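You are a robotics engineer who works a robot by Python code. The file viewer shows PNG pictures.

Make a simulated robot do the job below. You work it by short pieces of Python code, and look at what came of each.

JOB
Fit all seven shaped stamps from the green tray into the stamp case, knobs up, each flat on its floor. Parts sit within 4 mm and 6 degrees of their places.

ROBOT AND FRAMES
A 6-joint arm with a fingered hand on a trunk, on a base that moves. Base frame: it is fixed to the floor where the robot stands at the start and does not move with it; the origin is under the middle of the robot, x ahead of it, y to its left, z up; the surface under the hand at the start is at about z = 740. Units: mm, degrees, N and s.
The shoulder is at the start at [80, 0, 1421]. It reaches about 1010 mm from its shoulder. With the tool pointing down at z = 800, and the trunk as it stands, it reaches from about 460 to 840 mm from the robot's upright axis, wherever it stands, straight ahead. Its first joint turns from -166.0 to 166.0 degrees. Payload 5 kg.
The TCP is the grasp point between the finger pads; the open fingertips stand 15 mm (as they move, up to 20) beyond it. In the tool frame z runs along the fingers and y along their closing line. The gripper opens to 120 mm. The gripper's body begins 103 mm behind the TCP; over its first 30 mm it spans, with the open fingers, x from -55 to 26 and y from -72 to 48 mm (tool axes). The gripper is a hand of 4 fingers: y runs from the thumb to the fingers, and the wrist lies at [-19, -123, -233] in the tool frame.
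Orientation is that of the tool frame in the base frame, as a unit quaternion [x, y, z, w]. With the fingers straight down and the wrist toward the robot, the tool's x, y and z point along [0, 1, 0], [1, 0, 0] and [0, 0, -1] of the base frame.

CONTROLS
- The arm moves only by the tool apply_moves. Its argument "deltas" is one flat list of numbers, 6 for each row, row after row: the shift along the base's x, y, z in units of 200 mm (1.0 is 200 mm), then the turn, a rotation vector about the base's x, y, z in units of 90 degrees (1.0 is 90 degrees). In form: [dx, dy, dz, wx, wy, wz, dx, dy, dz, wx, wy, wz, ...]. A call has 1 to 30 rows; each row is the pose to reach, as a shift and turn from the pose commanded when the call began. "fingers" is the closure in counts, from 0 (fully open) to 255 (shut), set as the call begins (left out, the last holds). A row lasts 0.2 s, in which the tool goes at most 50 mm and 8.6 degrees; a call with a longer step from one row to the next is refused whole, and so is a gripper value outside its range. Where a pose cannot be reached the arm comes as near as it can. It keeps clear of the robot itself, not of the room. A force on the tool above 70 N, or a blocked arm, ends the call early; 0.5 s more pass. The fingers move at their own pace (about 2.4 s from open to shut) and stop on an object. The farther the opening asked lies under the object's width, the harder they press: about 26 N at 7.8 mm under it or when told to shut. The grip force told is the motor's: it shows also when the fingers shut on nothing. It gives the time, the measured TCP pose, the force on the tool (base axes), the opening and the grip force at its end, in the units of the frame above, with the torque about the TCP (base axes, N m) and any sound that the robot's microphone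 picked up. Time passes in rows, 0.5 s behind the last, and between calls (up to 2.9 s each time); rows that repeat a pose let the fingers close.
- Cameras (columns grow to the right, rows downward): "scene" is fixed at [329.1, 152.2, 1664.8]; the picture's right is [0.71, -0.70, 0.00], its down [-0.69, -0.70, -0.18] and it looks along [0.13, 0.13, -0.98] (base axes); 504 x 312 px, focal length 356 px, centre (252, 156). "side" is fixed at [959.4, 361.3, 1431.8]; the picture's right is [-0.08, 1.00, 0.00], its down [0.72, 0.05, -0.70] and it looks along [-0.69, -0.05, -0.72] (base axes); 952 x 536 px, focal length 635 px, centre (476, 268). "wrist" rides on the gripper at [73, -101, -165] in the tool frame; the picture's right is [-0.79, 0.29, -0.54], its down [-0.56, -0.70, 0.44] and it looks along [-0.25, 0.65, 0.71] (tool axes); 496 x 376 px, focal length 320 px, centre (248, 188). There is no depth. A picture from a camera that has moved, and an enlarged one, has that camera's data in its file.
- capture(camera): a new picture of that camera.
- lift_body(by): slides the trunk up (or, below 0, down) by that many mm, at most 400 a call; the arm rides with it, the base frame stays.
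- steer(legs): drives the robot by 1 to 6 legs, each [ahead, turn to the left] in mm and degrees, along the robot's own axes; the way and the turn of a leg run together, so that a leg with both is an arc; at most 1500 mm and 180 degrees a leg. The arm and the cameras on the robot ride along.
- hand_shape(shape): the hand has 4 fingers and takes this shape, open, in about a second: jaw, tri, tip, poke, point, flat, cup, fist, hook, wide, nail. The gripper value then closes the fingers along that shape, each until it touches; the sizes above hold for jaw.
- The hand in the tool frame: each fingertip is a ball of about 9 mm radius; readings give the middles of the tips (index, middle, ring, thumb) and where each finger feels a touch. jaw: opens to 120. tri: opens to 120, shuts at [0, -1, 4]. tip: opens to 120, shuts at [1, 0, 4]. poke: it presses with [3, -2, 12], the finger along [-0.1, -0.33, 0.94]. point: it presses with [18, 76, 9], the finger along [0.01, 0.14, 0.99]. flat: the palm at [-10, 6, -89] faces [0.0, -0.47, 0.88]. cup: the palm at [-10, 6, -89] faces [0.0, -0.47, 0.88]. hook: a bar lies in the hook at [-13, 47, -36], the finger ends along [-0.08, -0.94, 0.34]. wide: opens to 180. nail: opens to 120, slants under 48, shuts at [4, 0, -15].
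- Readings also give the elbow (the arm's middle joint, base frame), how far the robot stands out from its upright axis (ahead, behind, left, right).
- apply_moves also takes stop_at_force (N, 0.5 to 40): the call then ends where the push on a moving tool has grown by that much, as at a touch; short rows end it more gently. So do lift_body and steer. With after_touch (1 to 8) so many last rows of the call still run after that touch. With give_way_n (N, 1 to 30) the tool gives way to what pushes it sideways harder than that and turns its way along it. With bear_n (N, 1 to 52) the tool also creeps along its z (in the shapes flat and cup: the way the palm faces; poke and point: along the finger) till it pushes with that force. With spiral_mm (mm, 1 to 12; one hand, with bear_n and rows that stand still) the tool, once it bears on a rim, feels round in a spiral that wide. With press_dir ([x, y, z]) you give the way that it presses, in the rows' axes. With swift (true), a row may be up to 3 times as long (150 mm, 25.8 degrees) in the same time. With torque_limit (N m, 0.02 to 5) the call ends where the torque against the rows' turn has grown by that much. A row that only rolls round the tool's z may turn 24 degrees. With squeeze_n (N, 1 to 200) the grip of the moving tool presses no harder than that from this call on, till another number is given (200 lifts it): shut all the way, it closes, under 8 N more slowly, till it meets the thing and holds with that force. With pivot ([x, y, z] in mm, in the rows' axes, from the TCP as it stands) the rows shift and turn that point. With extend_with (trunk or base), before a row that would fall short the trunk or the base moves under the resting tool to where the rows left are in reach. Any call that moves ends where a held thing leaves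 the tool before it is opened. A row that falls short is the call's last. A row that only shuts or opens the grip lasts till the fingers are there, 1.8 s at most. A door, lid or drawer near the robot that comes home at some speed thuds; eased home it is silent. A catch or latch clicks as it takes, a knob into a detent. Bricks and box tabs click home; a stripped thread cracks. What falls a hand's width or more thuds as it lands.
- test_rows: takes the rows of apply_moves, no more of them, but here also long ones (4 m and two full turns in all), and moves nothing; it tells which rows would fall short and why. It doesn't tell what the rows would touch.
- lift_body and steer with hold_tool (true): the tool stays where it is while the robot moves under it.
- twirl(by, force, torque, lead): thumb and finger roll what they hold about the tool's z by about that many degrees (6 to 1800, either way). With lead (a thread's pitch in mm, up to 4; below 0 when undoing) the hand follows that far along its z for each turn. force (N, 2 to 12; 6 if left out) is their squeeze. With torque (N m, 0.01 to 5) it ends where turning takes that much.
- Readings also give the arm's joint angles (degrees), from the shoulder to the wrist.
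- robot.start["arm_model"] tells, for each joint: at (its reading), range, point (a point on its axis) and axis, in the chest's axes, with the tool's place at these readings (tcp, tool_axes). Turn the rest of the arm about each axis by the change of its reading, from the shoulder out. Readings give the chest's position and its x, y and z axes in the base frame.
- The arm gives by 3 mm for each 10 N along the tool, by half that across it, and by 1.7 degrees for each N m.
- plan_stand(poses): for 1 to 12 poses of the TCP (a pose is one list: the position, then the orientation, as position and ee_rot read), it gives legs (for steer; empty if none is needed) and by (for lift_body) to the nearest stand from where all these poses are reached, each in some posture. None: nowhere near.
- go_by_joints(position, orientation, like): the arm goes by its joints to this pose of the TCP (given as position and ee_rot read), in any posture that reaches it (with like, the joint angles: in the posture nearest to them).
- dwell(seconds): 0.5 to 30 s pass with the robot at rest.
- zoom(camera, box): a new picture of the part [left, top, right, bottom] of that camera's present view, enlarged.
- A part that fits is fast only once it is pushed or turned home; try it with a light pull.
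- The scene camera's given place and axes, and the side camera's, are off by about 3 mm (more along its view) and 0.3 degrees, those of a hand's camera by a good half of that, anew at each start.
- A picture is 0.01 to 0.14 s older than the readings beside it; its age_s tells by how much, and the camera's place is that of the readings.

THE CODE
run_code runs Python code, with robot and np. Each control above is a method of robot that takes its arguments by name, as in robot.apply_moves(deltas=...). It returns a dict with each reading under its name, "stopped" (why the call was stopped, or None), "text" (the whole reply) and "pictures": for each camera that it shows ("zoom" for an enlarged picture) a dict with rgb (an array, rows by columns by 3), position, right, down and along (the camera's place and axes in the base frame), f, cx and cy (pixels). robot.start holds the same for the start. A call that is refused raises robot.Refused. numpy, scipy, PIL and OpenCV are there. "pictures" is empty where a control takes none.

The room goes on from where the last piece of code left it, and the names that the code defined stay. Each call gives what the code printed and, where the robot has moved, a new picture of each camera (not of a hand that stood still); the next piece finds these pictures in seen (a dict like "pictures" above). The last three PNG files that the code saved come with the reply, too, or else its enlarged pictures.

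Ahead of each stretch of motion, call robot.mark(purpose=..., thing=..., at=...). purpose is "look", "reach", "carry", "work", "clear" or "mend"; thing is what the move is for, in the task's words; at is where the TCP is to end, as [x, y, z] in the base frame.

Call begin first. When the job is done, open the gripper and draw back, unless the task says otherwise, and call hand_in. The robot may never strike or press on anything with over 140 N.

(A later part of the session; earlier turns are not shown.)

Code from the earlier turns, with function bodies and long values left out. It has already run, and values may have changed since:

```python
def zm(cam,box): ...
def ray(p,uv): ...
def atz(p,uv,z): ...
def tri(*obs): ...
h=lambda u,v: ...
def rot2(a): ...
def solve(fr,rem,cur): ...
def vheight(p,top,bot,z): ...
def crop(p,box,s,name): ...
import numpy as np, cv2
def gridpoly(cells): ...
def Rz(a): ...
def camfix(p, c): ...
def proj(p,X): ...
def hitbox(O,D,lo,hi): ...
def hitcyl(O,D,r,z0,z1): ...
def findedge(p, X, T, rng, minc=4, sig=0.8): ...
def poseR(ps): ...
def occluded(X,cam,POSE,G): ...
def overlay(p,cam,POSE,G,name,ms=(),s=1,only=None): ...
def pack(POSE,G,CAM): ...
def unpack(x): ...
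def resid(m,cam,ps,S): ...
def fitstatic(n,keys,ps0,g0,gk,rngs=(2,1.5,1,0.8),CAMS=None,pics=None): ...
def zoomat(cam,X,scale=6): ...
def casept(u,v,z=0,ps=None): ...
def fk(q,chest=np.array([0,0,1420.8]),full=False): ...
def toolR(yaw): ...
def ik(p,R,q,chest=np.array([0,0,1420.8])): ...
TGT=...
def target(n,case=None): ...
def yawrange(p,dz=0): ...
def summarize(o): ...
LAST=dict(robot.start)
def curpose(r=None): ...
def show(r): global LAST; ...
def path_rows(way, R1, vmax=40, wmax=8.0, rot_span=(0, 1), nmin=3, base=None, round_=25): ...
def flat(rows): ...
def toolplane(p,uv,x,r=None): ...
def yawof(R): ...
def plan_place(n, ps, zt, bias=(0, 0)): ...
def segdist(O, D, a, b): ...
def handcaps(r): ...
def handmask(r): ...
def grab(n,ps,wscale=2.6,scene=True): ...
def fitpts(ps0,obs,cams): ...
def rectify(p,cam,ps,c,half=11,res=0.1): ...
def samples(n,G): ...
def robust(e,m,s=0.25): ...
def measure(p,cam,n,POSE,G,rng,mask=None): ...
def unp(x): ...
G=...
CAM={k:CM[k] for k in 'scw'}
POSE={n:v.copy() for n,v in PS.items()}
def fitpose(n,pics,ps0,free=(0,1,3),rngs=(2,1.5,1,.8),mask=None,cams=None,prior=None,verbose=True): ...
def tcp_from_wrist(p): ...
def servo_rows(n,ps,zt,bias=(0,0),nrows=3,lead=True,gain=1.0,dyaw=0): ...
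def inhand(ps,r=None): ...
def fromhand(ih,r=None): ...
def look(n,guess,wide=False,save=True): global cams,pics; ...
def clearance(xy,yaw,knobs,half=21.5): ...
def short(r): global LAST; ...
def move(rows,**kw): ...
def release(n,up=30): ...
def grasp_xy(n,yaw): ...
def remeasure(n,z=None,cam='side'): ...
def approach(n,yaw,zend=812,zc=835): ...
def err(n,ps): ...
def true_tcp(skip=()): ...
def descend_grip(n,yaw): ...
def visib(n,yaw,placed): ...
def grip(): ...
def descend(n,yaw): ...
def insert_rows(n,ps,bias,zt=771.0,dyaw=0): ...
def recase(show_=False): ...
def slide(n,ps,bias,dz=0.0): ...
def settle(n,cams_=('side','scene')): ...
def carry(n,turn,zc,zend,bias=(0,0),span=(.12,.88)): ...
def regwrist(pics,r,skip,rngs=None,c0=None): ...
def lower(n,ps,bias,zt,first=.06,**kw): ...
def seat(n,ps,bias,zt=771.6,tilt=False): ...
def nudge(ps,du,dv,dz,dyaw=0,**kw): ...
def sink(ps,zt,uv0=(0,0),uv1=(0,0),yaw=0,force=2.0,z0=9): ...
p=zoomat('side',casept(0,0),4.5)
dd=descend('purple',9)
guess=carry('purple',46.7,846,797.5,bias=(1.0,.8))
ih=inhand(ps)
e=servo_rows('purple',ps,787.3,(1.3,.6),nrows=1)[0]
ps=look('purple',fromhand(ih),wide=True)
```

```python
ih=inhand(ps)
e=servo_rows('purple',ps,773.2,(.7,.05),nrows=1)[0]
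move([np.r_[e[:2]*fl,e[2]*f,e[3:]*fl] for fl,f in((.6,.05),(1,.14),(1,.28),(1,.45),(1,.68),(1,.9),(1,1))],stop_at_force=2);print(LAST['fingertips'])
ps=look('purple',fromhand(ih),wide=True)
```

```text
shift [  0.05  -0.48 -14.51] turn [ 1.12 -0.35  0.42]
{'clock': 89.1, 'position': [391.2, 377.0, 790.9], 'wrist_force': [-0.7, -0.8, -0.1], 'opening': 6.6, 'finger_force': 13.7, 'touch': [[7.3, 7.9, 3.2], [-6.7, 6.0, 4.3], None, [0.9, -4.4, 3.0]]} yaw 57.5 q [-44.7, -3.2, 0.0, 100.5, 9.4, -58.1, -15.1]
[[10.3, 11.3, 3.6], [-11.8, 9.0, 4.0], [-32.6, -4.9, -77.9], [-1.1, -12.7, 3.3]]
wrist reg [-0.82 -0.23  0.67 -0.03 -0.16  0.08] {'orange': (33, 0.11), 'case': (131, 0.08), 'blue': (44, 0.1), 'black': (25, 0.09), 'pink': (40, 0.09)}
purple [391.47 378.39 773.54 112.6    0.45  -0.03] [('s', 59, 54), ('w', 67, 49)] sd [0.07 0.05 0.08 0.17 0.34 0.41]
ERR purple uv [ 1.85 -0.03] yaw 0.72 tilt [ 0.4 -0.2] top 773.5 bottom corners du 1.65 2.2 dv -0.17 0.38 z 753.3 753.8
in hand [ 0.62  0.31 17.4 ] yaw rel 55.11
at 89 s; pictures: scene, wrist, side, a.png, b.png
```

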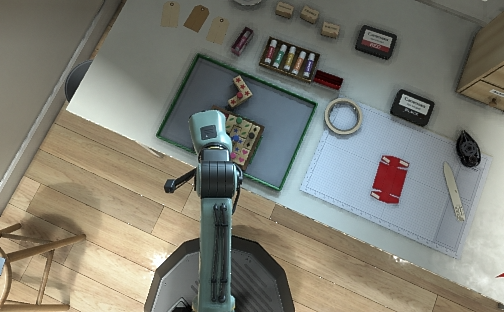

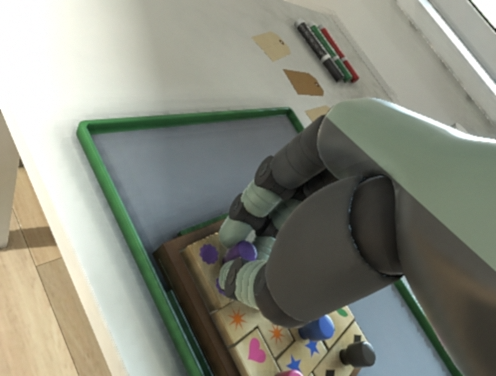

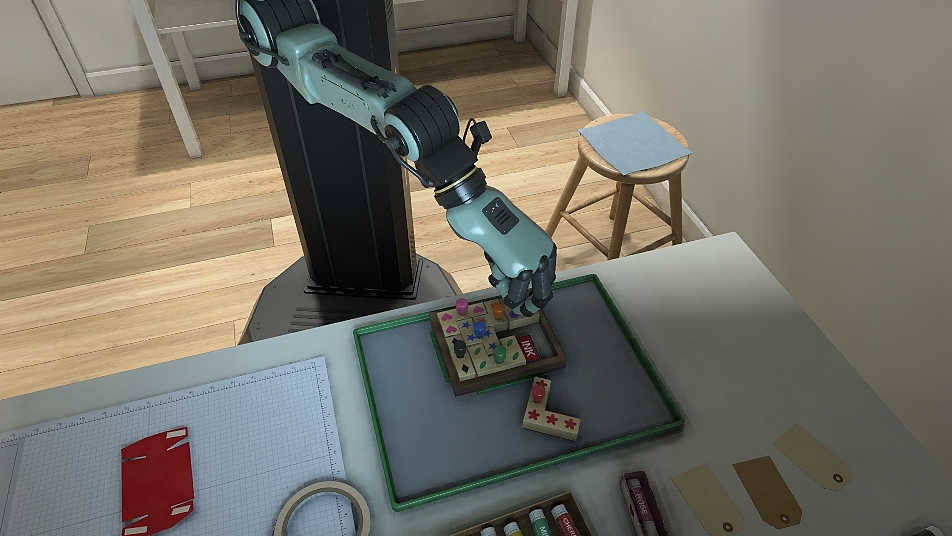

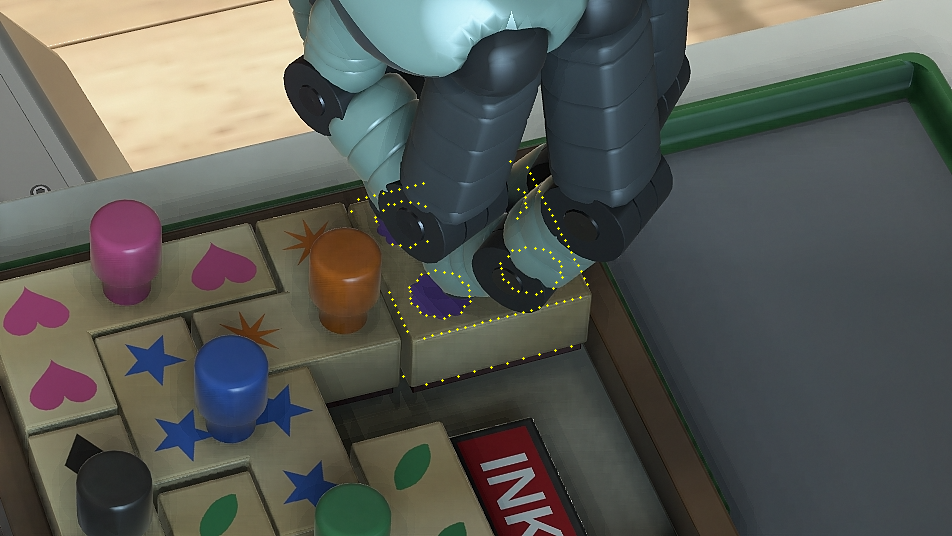

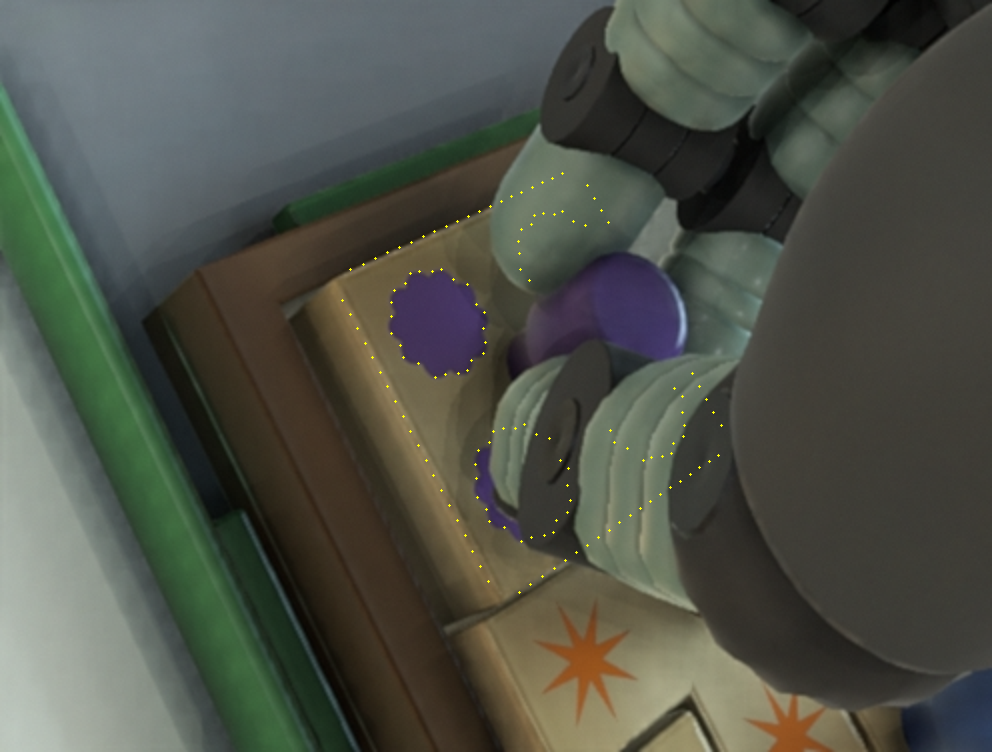

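```python
ih=inhand(ps)
seat('purple',ps,(-.55,.1))
ps=look('purple',fromhand(ih),wide=True)
```

```text
shift [-2.29 -0.63 -1.93] turn [-0.45  0.04 -0.72]
{'clock': 89.9, 'position': [389.7, 374.8, 788.9], 'wrist_force': [0.6, 1.0, -0.3], 'opening': 6.6, 'finger_force': 14.2, 'touch': [[7.1, 8.3, 4.1], [-6.6, 5.6, 3.9], None, [0.6, -5.3, 2.5]]} yaw 57.1 q [-45.0, -3.6, 0.0, 100.6, 8.8, -57.7, -14.2]
wrist reg [ 0.04 -0.86  0.77  0.02 -0.01  0.3 ] {'orange': (18, 0.24), 'case': (166, 0.09), 'blue': (33, 0.09), 'black': (28, 0.09), 'pink': (30, 0.21)}
purple [389.25 377.43 772.23 112.07   0.64  -0.14] [('s', 53, 44), ('w', 67, 46)] sd [0.08 0.05 0.08 0.18 0.37 0.45]
ERR purple uv [-0.57 -0.1 ] yaw 0.19 tilt [ 0.55 -0.37] top 772.2 bottom corners du -0.51 -0.36 dv 0.02 0.17 z 751.9 752.6
in hand [ 1.91  1.03 16.74] yaw rel 54.94
at 90 s; pictures: scene, wrist, side, a.png, b.png
```

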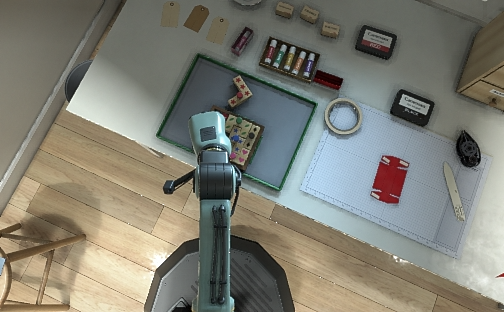

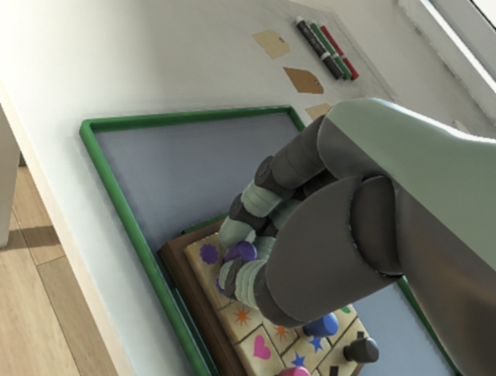

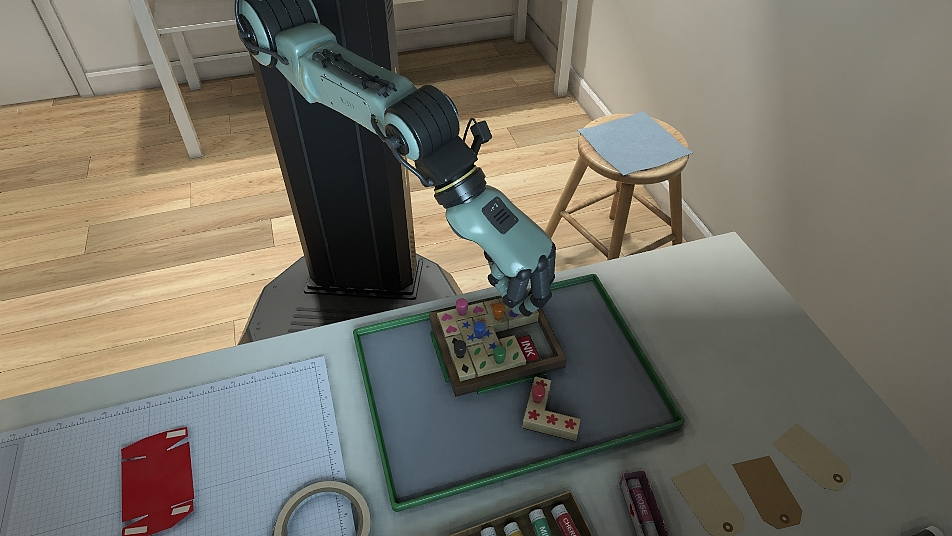

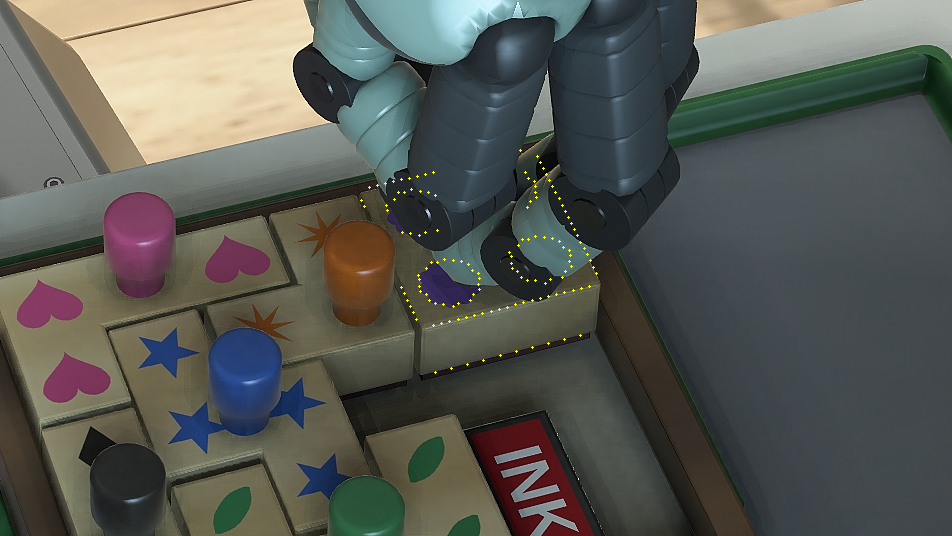

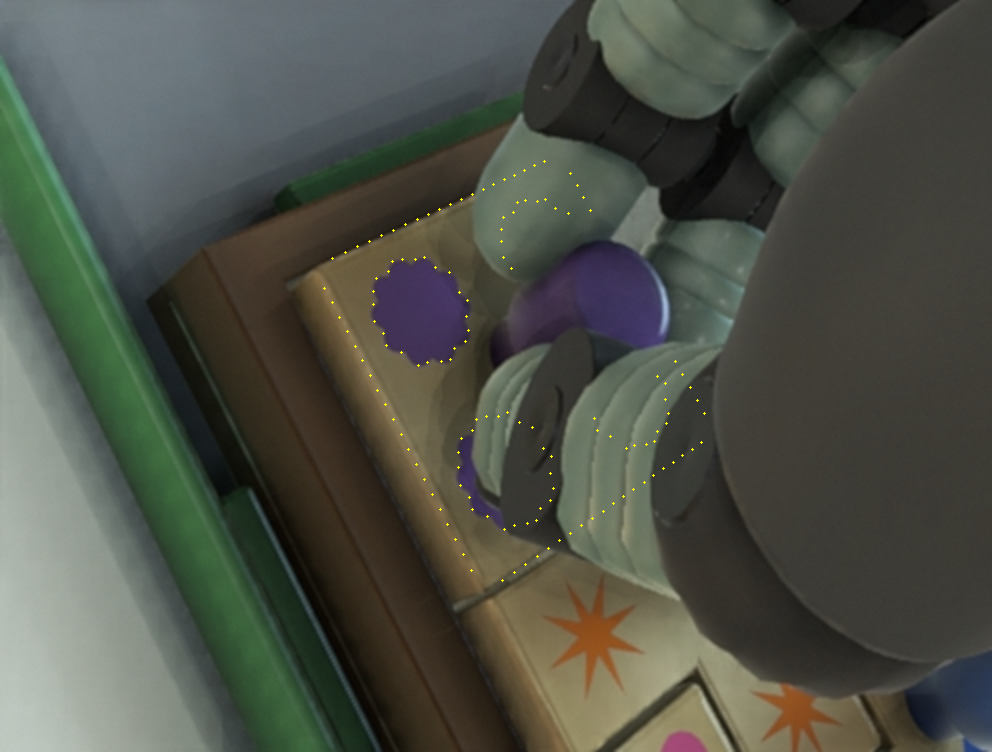

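```python
release('purple')
approach('red',100,zc=834)
try:
    q,p=remeasure('red');overlay(p,camfix(p,CAM['s']),POSE,G,'a.png',only=['red'])
except Exception as e:print(e)
POSE['purple']=POSE['purple'][:4]
try:
    q,q2,pc=recase()
except Exception as e:print(e)
for n in('purple','orange'):
    try:settle(n)
    except Exception as e:print(n,e)
p=zoomat('side',casept(0,0),4.5);overlay(p,camfix(p,CAM['s']),POSE,G,'b.png',s=2)
```

```text
{'clock': 92.3, 'position': [388.9, 375.3, 818.6], 'wrist_force': [1.0, 0.3, 0.0], 'opening': 28.2, 'finger_force': 0.0} yaw 57.1 q [-45.1, -3.4, 0.0, 105.4, 8.3, -62.6, -13.3]
{'clock': 94.5, 'position': [533.3, 404.3, 813.2], 'wrist_force': [0.8, 0.5, -0.2], 'opening': 28.2, 'finger_force': 0.1} yaw 99.9 q [-30.2, 28.9, 0.0, 61.4, 35.2, -78.2, -73.3]
red [532.11 405.37 765.7  -11.65] [('s', 173, 172)] sd [0.05 0.04 0.08]
   change [ 0.01  0.02  0.   -0.01]
case [436.72 348.82 765.    21.95] [('s0', 77, 52), ('s1', 18, 16), ('s2', 41, 24), ('s3', 131, 88)] sd [0.05 0.03 0.05]
need at least one array to concatenate
purple [388.96 377.68 771.76 111.84  -0.14  -0.02] [('c', 151, 136)] sd [0.07 0.23 0.9  0.14 0.53 0.62]
ERR purple uv [-0.75  0.24] yaw -0.04 tilt [-0.13  0.04] top 771.8 bottom corners du -0.77 -0.74 dv 0.18 0.21 z 751.7 751.8
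ERR purple uv [-0.74  0.25] yaw -0.04 tilt [0. 0.] top 771.7 bottom corners du -0.75 -0.72 dv 0.23 0.26 z 751.7 751.7
orange [ 411.93  350.74  771.33 -159.2    -1.88   -1.48] [('c', 106, 72)] sd [0.12 0.23 0.92 0.29 1.15 1.14]
ERR orange uv [-0.46 -0.32] yaw -1.08 tilt [-2.3  -0.67] top 771.3 bottom corners du -0.85 -0.02 dv -1.33 -0.51 z 750.5 752.8
ERR orange uv [-0.55 -0.29] yaw -0.61 tilt [0. 0.] top 771.7 bottom corners du -0.89 -0.43 dv -0.41 0.05 z 751.7 751.7
at 94 s; pictures: scene, wrist, side, a.png, b.png
```

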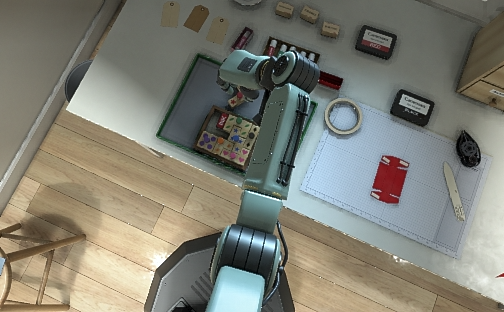

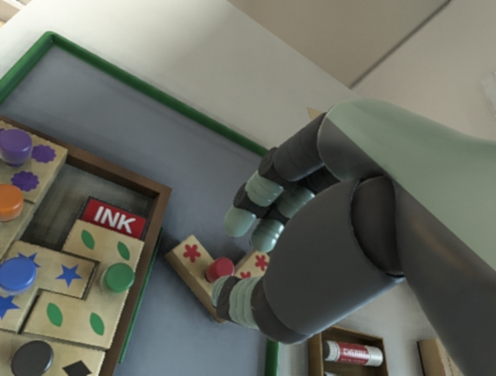

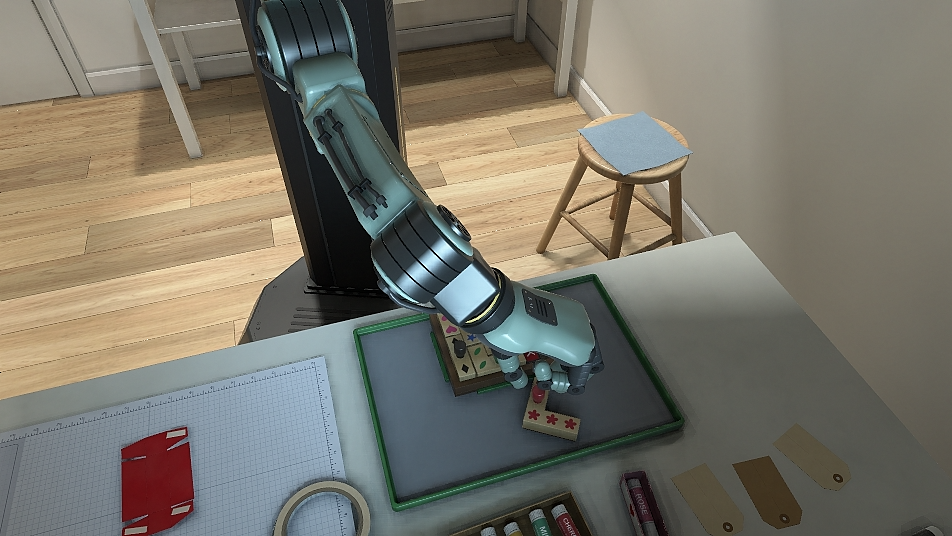

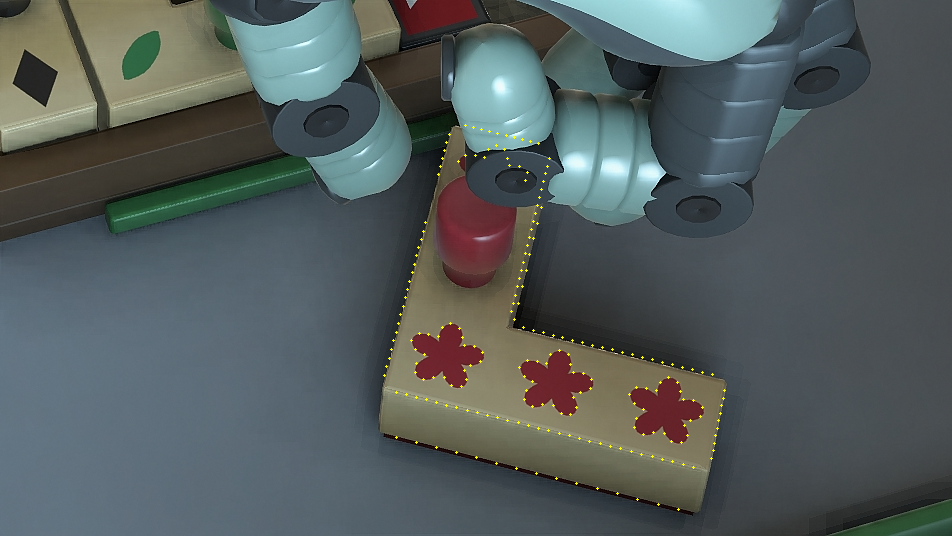

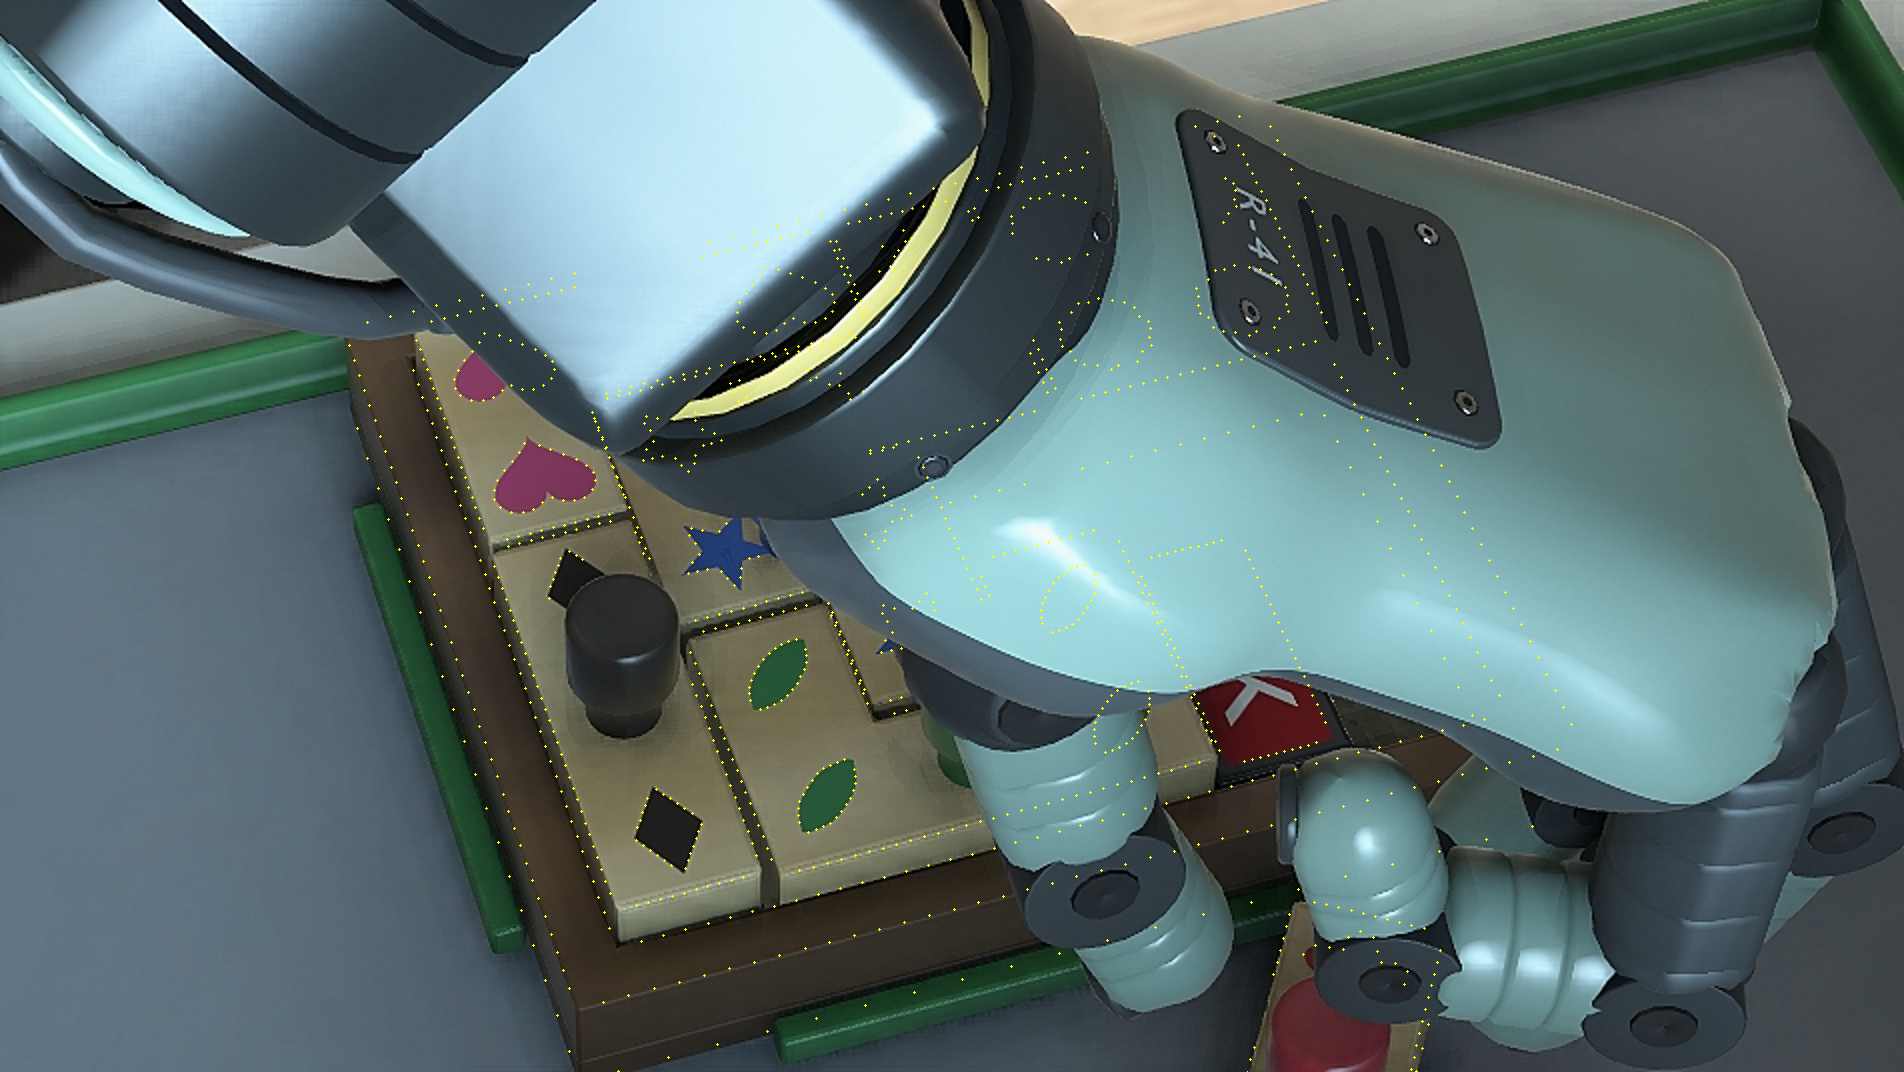

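```python
dd=descend('red',100);print(dd)
assert dd<3
grip()
guess=carry('red',-146.5,850,802,bias=(3.5,.5),span=(.17,.83))
ps=look('red',guess,wide=True)
```

```text
wrist reg [-1.43 -2.13  2.17  0.04 -0.12  0.26] {'purple': (87, 0.05), 'case': (200, 0.07), 'blue': (106, 0.08), 'orange': (34, 0.12), 'red': (250, 0.08), 'green': (271, 0.06), 'ink': (56, 0.04), 'black': (39, 0.05)}
tcp [532.15 405.85 813.36] read [533.3 404.3 813.2]
d [  0.01  -0.8  -29.56]
{'clock': 95.7, 'position': [534.4, 403.5, 783.6], 'wrist_force': [-0.4, -0.3, 0.6], 'opening': 28.2, 'finger_force': 0.1} yaw 99.9 q [-30.1, 29.9, 0.0, 54.7, 36.0, -73.6, -76.8]
red [533.83 404.03 765.7  -11.59] [('w', 70, 70)] sd [0.06 0.12 0.35]
2.1696434862314566
{'clock': 97.8, 'position': [534.2, 403.5, 783.8], 'wrist_force': [0.4, 0.2, -0.9], 'opening': 4.9, 'finger_force': 9.5, 'touch': [[5.8, 4.6, 4.9], [-7.2, 8.6, 4.3], None, [-1.2, -6.5, 3.7]]} yaw 99.9 q [-30.1, 29.8, 0.0, 54.8, 36.0, -73.6, -76.7]
[[12.1, 7.8, 4.9], [-11.7, 12.3, 3.7], [-32.6, -7.7, -75.1], [-0.7, -14.4, 3.0]]
wrist reg [-1.56 -2.02  1.04  0.12 -0.06  0.3 ] {'purple': (119, 0.05), 'case': (220, 0.08), 'blue': (111, 0.07), 'orange': (18, 0.05), 'red': (78, 0.31), 'green': (256, 0.06), 'ink': (53, 0.03), 'black': (41, 0.04)}
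tcp [532.9  405.47 783.86] read [534.2 403.5 783.8]
to [439.6  410.35 820.16] turn -146.47807653495227 ih [ 0.81  0.01 18.16]
{'clock': 102.9, 'position': [439.5, 409.5, 818.8], 'wrist_force': [-0.2, 0.9, -0.3], 'opening': 6.2, 'finger_force': 10.0, 'touch': [[6.1, 3.1, 4.6], [-7.8, 8.6, 3.8], None, [-1.0, -6.7, 3.2]]} yaw -46.6 q [-61.6, 25.3, 0.0, 68.3, -35.8, -103.8, 102.5]
23 [[11.6, 6.7, 5.2], [-11.0, 12.0, 4.9], [-33.1, -5.3, -77.9], [0.3, -12.9, 2.8]]
wrist reg [ 0.65 -0.    1.38 -0.02 -0.05  0.14] {'purple': (52, 0.09), 'case': (216, 0.1)}
red [ 437.49  407.14  801.49 -157.29    0.79    2.24] [('s', 116, 102), ('w', 49, 47)] sd [0.06 0.05 0.12 0.14 0.22 0.32]
ERR red uv [ 0.27 -1.5 ] yaw 0.83 tilt [1.57 1.79] top 801.5 bottom corners du -0.52 0.43 dv -1.45 -0.46 z 780.2 782.8
in hand [-3.04  0.42 17.32] yaw rel -110.72
at 103 s; pictures: scene, wrist, side, c.png, a.png, b.png
```

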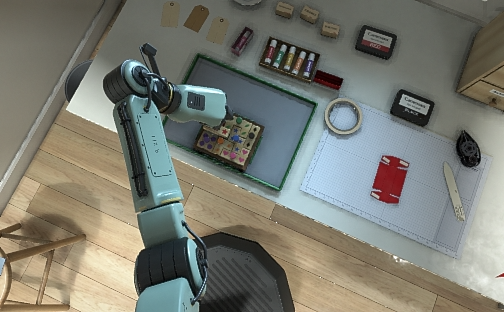

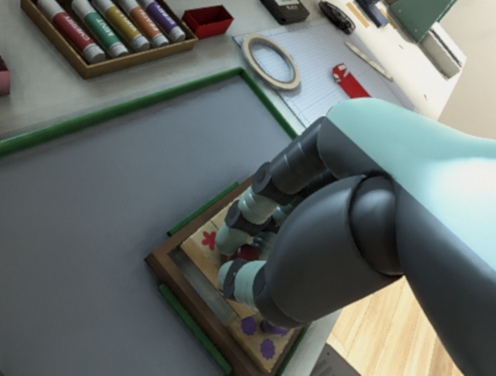

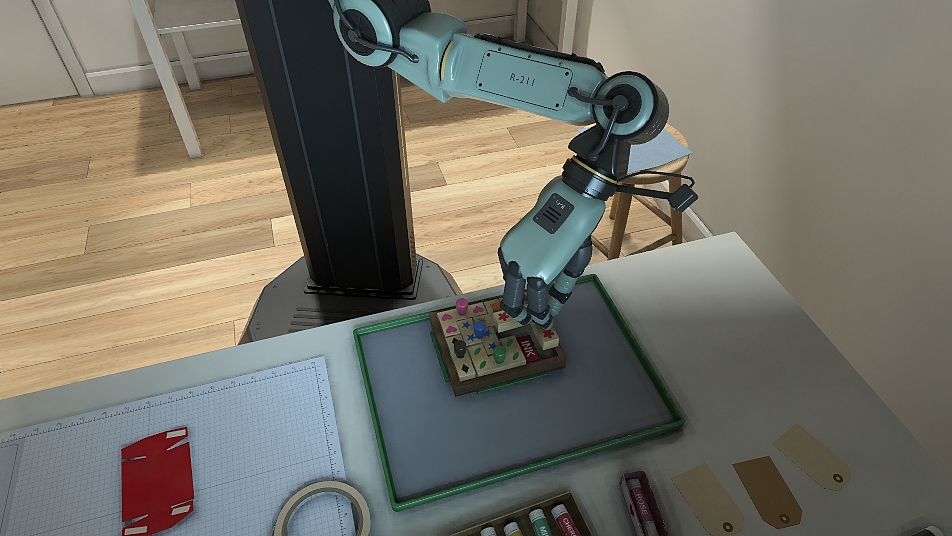

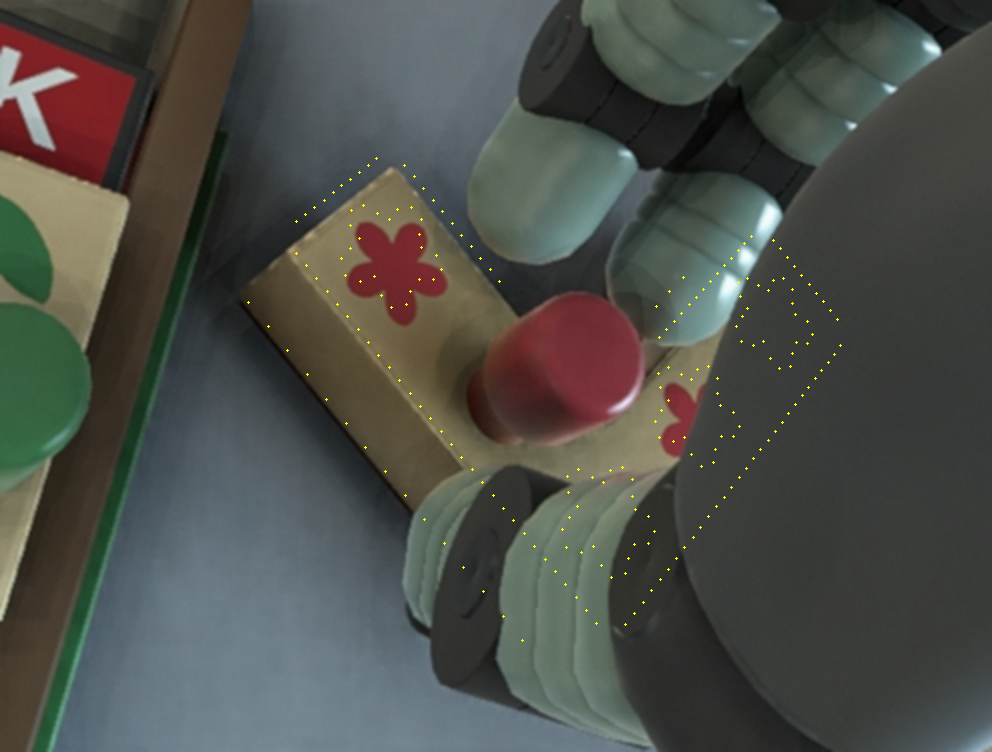

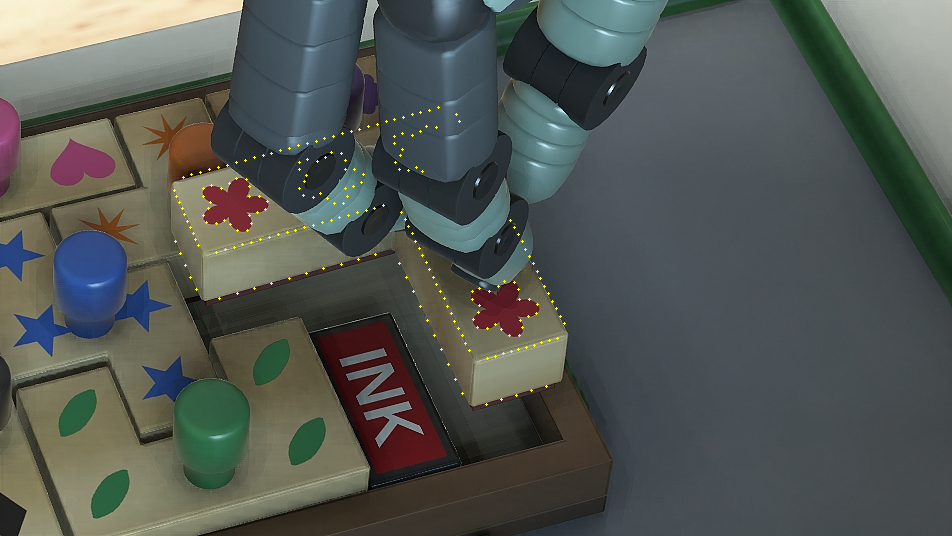

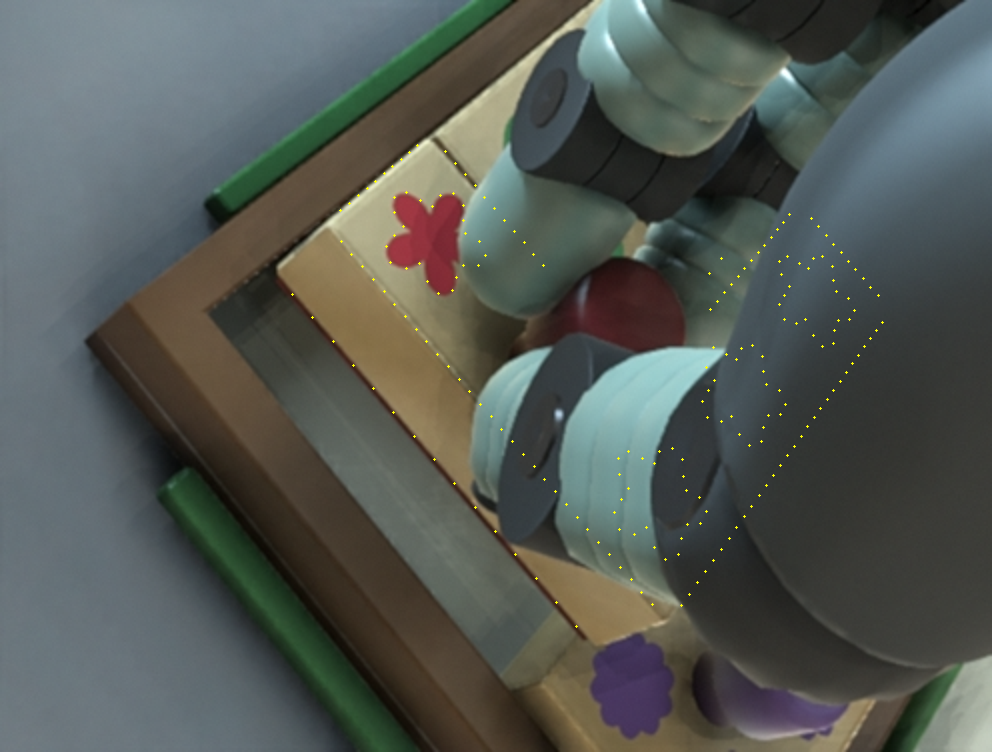

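```python
ih=inhand(ps)
move(servo_rows('red',ps,793.6,bias=(-.3,0),nrows=4));print(LAST['fingertips'])
ps=look('red',fromhand(ih),wide=True)
```

```text
shift [-1.73  1.4  -7.86] turn [-0.81 -2.24 -0.83]
{'clock': 104.0, 'position': [438.1, 409.3, 811.6], 'wrist_force': [0.3, 0.1, -0.1], 'opening': 5.5, 'finger_force': 10.7, 'touch': [[6.2, 5.1, 4.9], [-7.4, 8.3, 3.9], None, [-0.4, -5.9, 2.9]]} yaw -47.6 q [-62.6, 25.7, 0.0, 65.7, -37.4, -102.9, 105.5]
[[11.6, 6.7, 5.2], [-11.0, 12.0, 4.9], [-33.1, -5.3, -77.9], [0.1, -14.8, 3.2]]
wrist reg [ 0.48  0.84  1.31 -0.01 -0.11  0.1 ] {'green': (33, 0.11), 'case': (223, 0.12), 'purple': (23, 0.06)}
red [ 436.6   407.36  793.67 -158.16    0.25    1.16] [('s', 119, 105), ('w', 51, 51)] sd [0.06 0.05 0.12 0.14 0.22 0.31]
ERR red uv [-0.48 -0.97] yaw -0.04 tilt [0.67 0.99] top 793.7 bottom corners du -0.86 -0.81 dv -0.75 -0.71 z 773.0 774.4
in hand [-2.7  -0.15 17.9 ] yaw rel -110.60
at 104 s; pictures: scene, wrist, side, a.png, b.png
```

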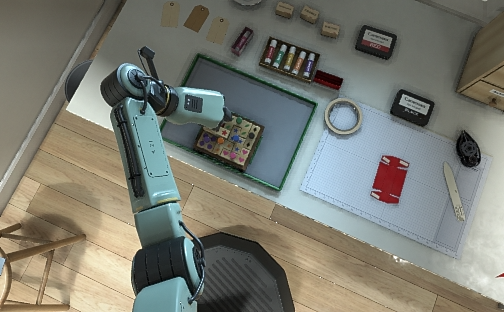

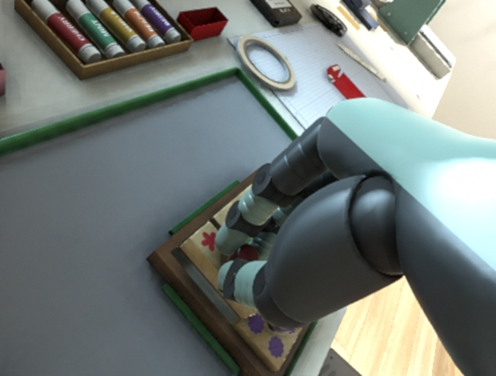

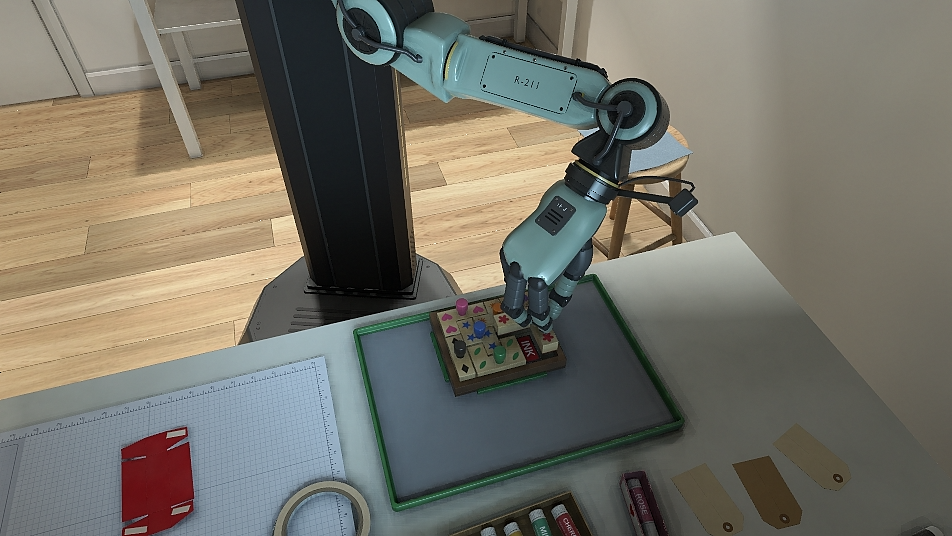

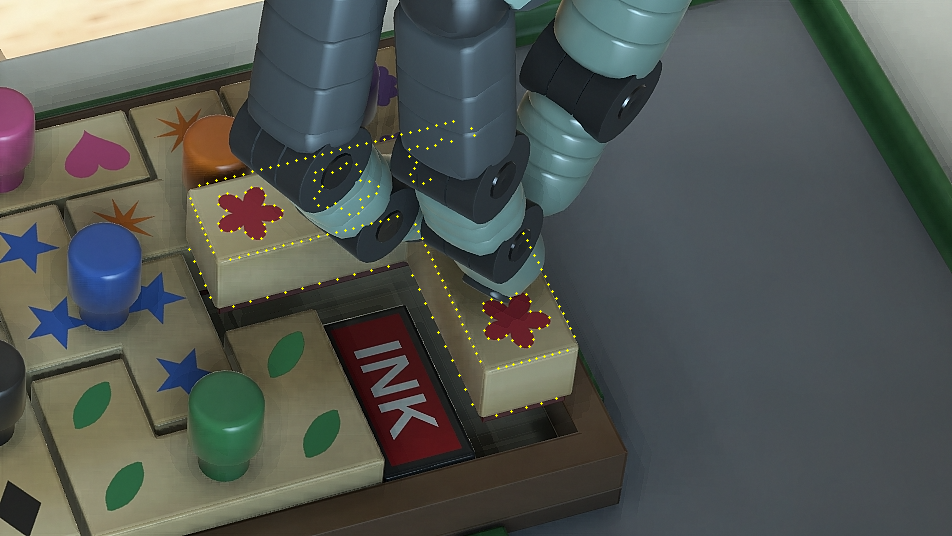

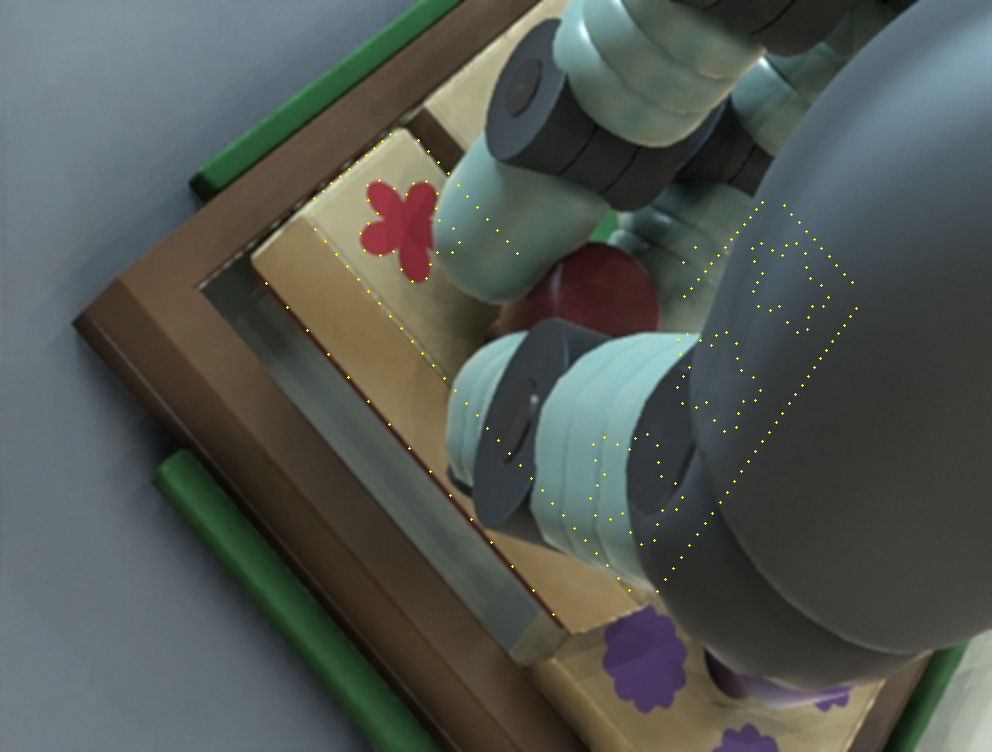

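```python
ih=inhand(ps)
e=servo_rows('red',ps,786.6,(-.3,0),nrows=1)[0]
move([np.r_[e[:2]*fl,e[2]*f,e[3:]*fl] for fl,f in((1,.05),(1,.25),(1,.5),(1,.8),(1,1))],stop_at_force=2);print(LAST['fingertips'])
ps=look('red',fromhand(ih),wide=True)
```

```text
shift [-0.56  1.04 -7.05] turn [-0.25 -1.16  0.04]
{'clock': 105.3, 'position': [437.1, 412.3, 804.8], 'wrist_force': [0.5, 1.0, -0.8], 'opening': 5.5, 'finger_force': 9.6, 'touch': [[6.4, 4.6, 5.3], [-6.9, 7.6, 3.7], None, [-1.0, -5.4, 3.6]]} yaw -47.6 q [-63.3, 25.6, 0.0, 64.3, -38.1, -101.7, 107.3]
[[11.6, 6.7, 5.2], [-11.0, 12.0, 4.9], [-33.1, -5.3, -77.9], [0.1, -14.8, 3.2]]
wrist reg [ 0.45  0.89  0.75 -0.09 -0.06  0.22] {'green': (15, 0.1), 'case': (199, 0.14), 'purple': (14, 0.06)}
red [ 435.59  409.34  786.87 -158.15    0.32   -0.02] [('s', 121, 104), ('w', 47, 47)] sd [0.06 0.05 0.11 0.15 0.21 0.3 ]
ERR red uv [-0.68  1.25] yaw -0.03 tilt [ 0.29 -0.14] top 786.9 bottom corners du -0.66 -0.62 dv 1.33 1.37 z 766.5 767.0
in hand [-3.65  0.38 17.86] yaw rel -110.57
at 105 s; pictures: scene, wrist, side, a.png, b.png
```

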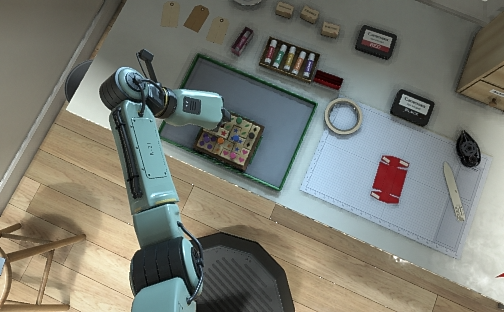

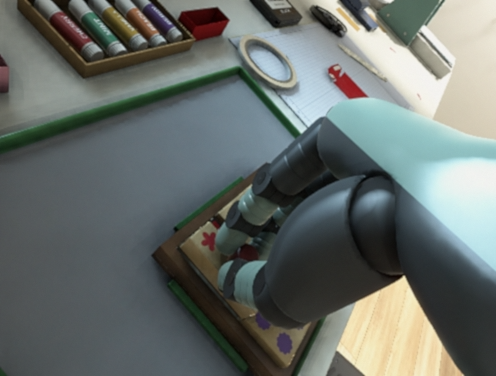

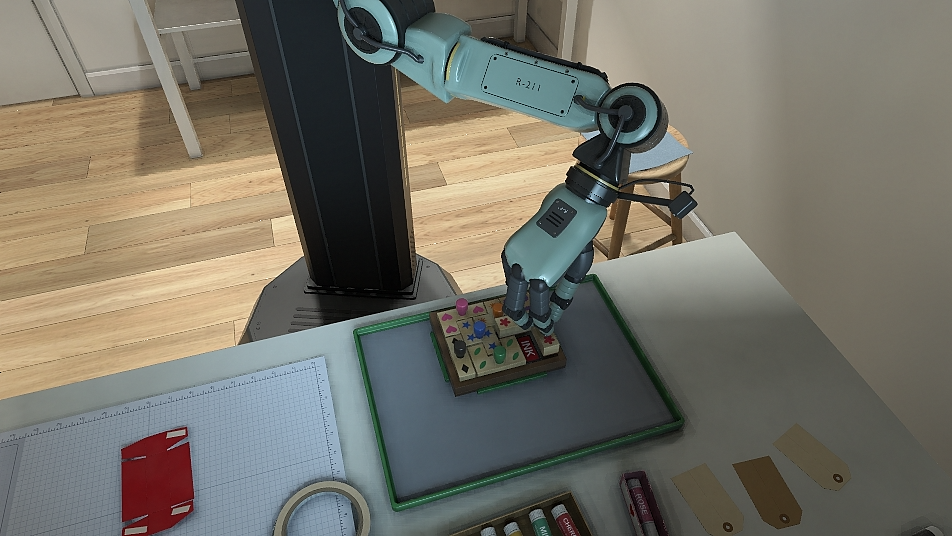

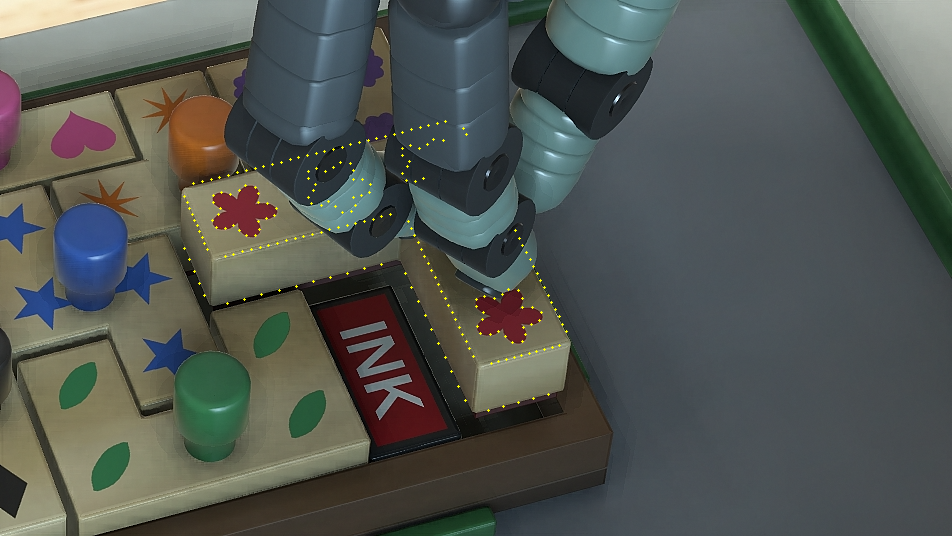

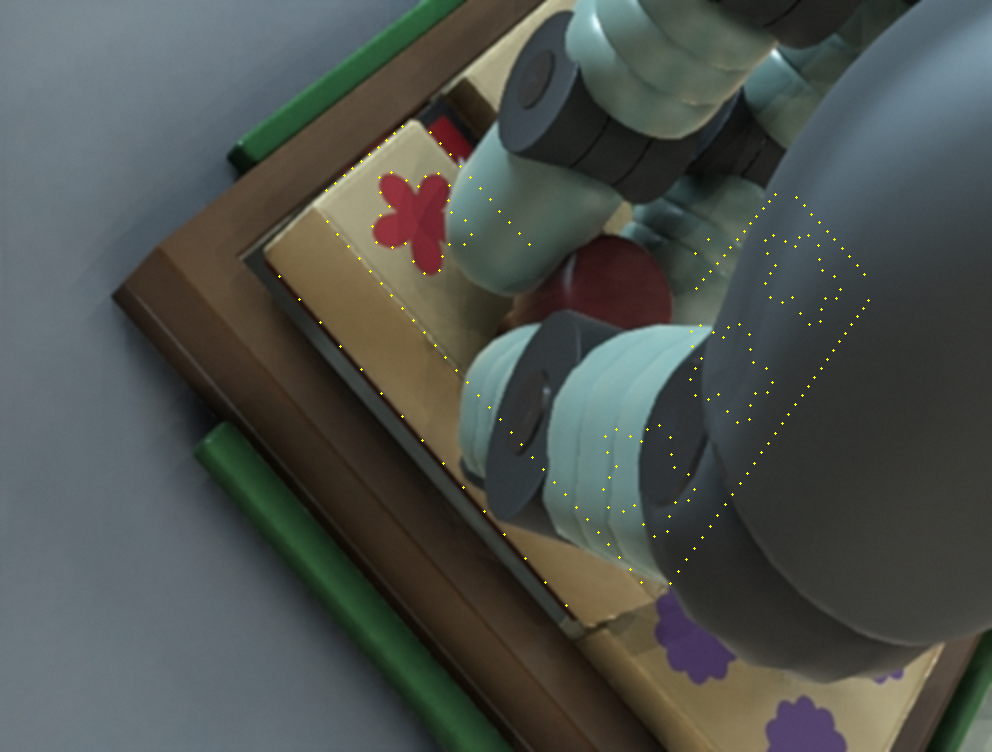

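```python
ih=inhand(ps)
nudge(ps,.1,-.95,-1.0)
ps=look('red',fromhand(ih),wide=True)
```

```text
{'clock': 106.1, 'position': [438.7, 410.9, 805.3], 'wrist_force': [-0.4, 0.4, -0.6], 'opening': 5.5, 'finger_force': 10.3, 'touch': [[6.3, 4.4, 5.2], [-7.0, 8.3, 3.6], None, [-1.2, -6.1, 2.2]]} yaw -47.6 q [-63.2, 25.5, 0.0, 64.4, -38.1, -101.6, 107.2]
wrist reg [ 1.23 -0.14  1.44  0.    0.04  0.18] {'green': (22, 0.1), 'case': (201, 0.14), 'purple': (25, 0.07)}
red [ 436.44  408.11  786.3  -158.16    0.27   -0.08] [('s', 118, 100), ('w', 49, 48)] sd [0.06 0.05 0.12 0.14 0.21 0.31]
ERR red uv [-0.34 -0.22] yaw -0.04 tilt [ 0.22 -0.17] top 786.3 bottom corners du -0.32 -0.27 dv -0.17 -0.12 z 766.0 766.4
in hand [-4.12 -0.29 18.89] yaw rel -110.58
at 106 s; pictures: scene, wrist, side, a.png, b.png
```

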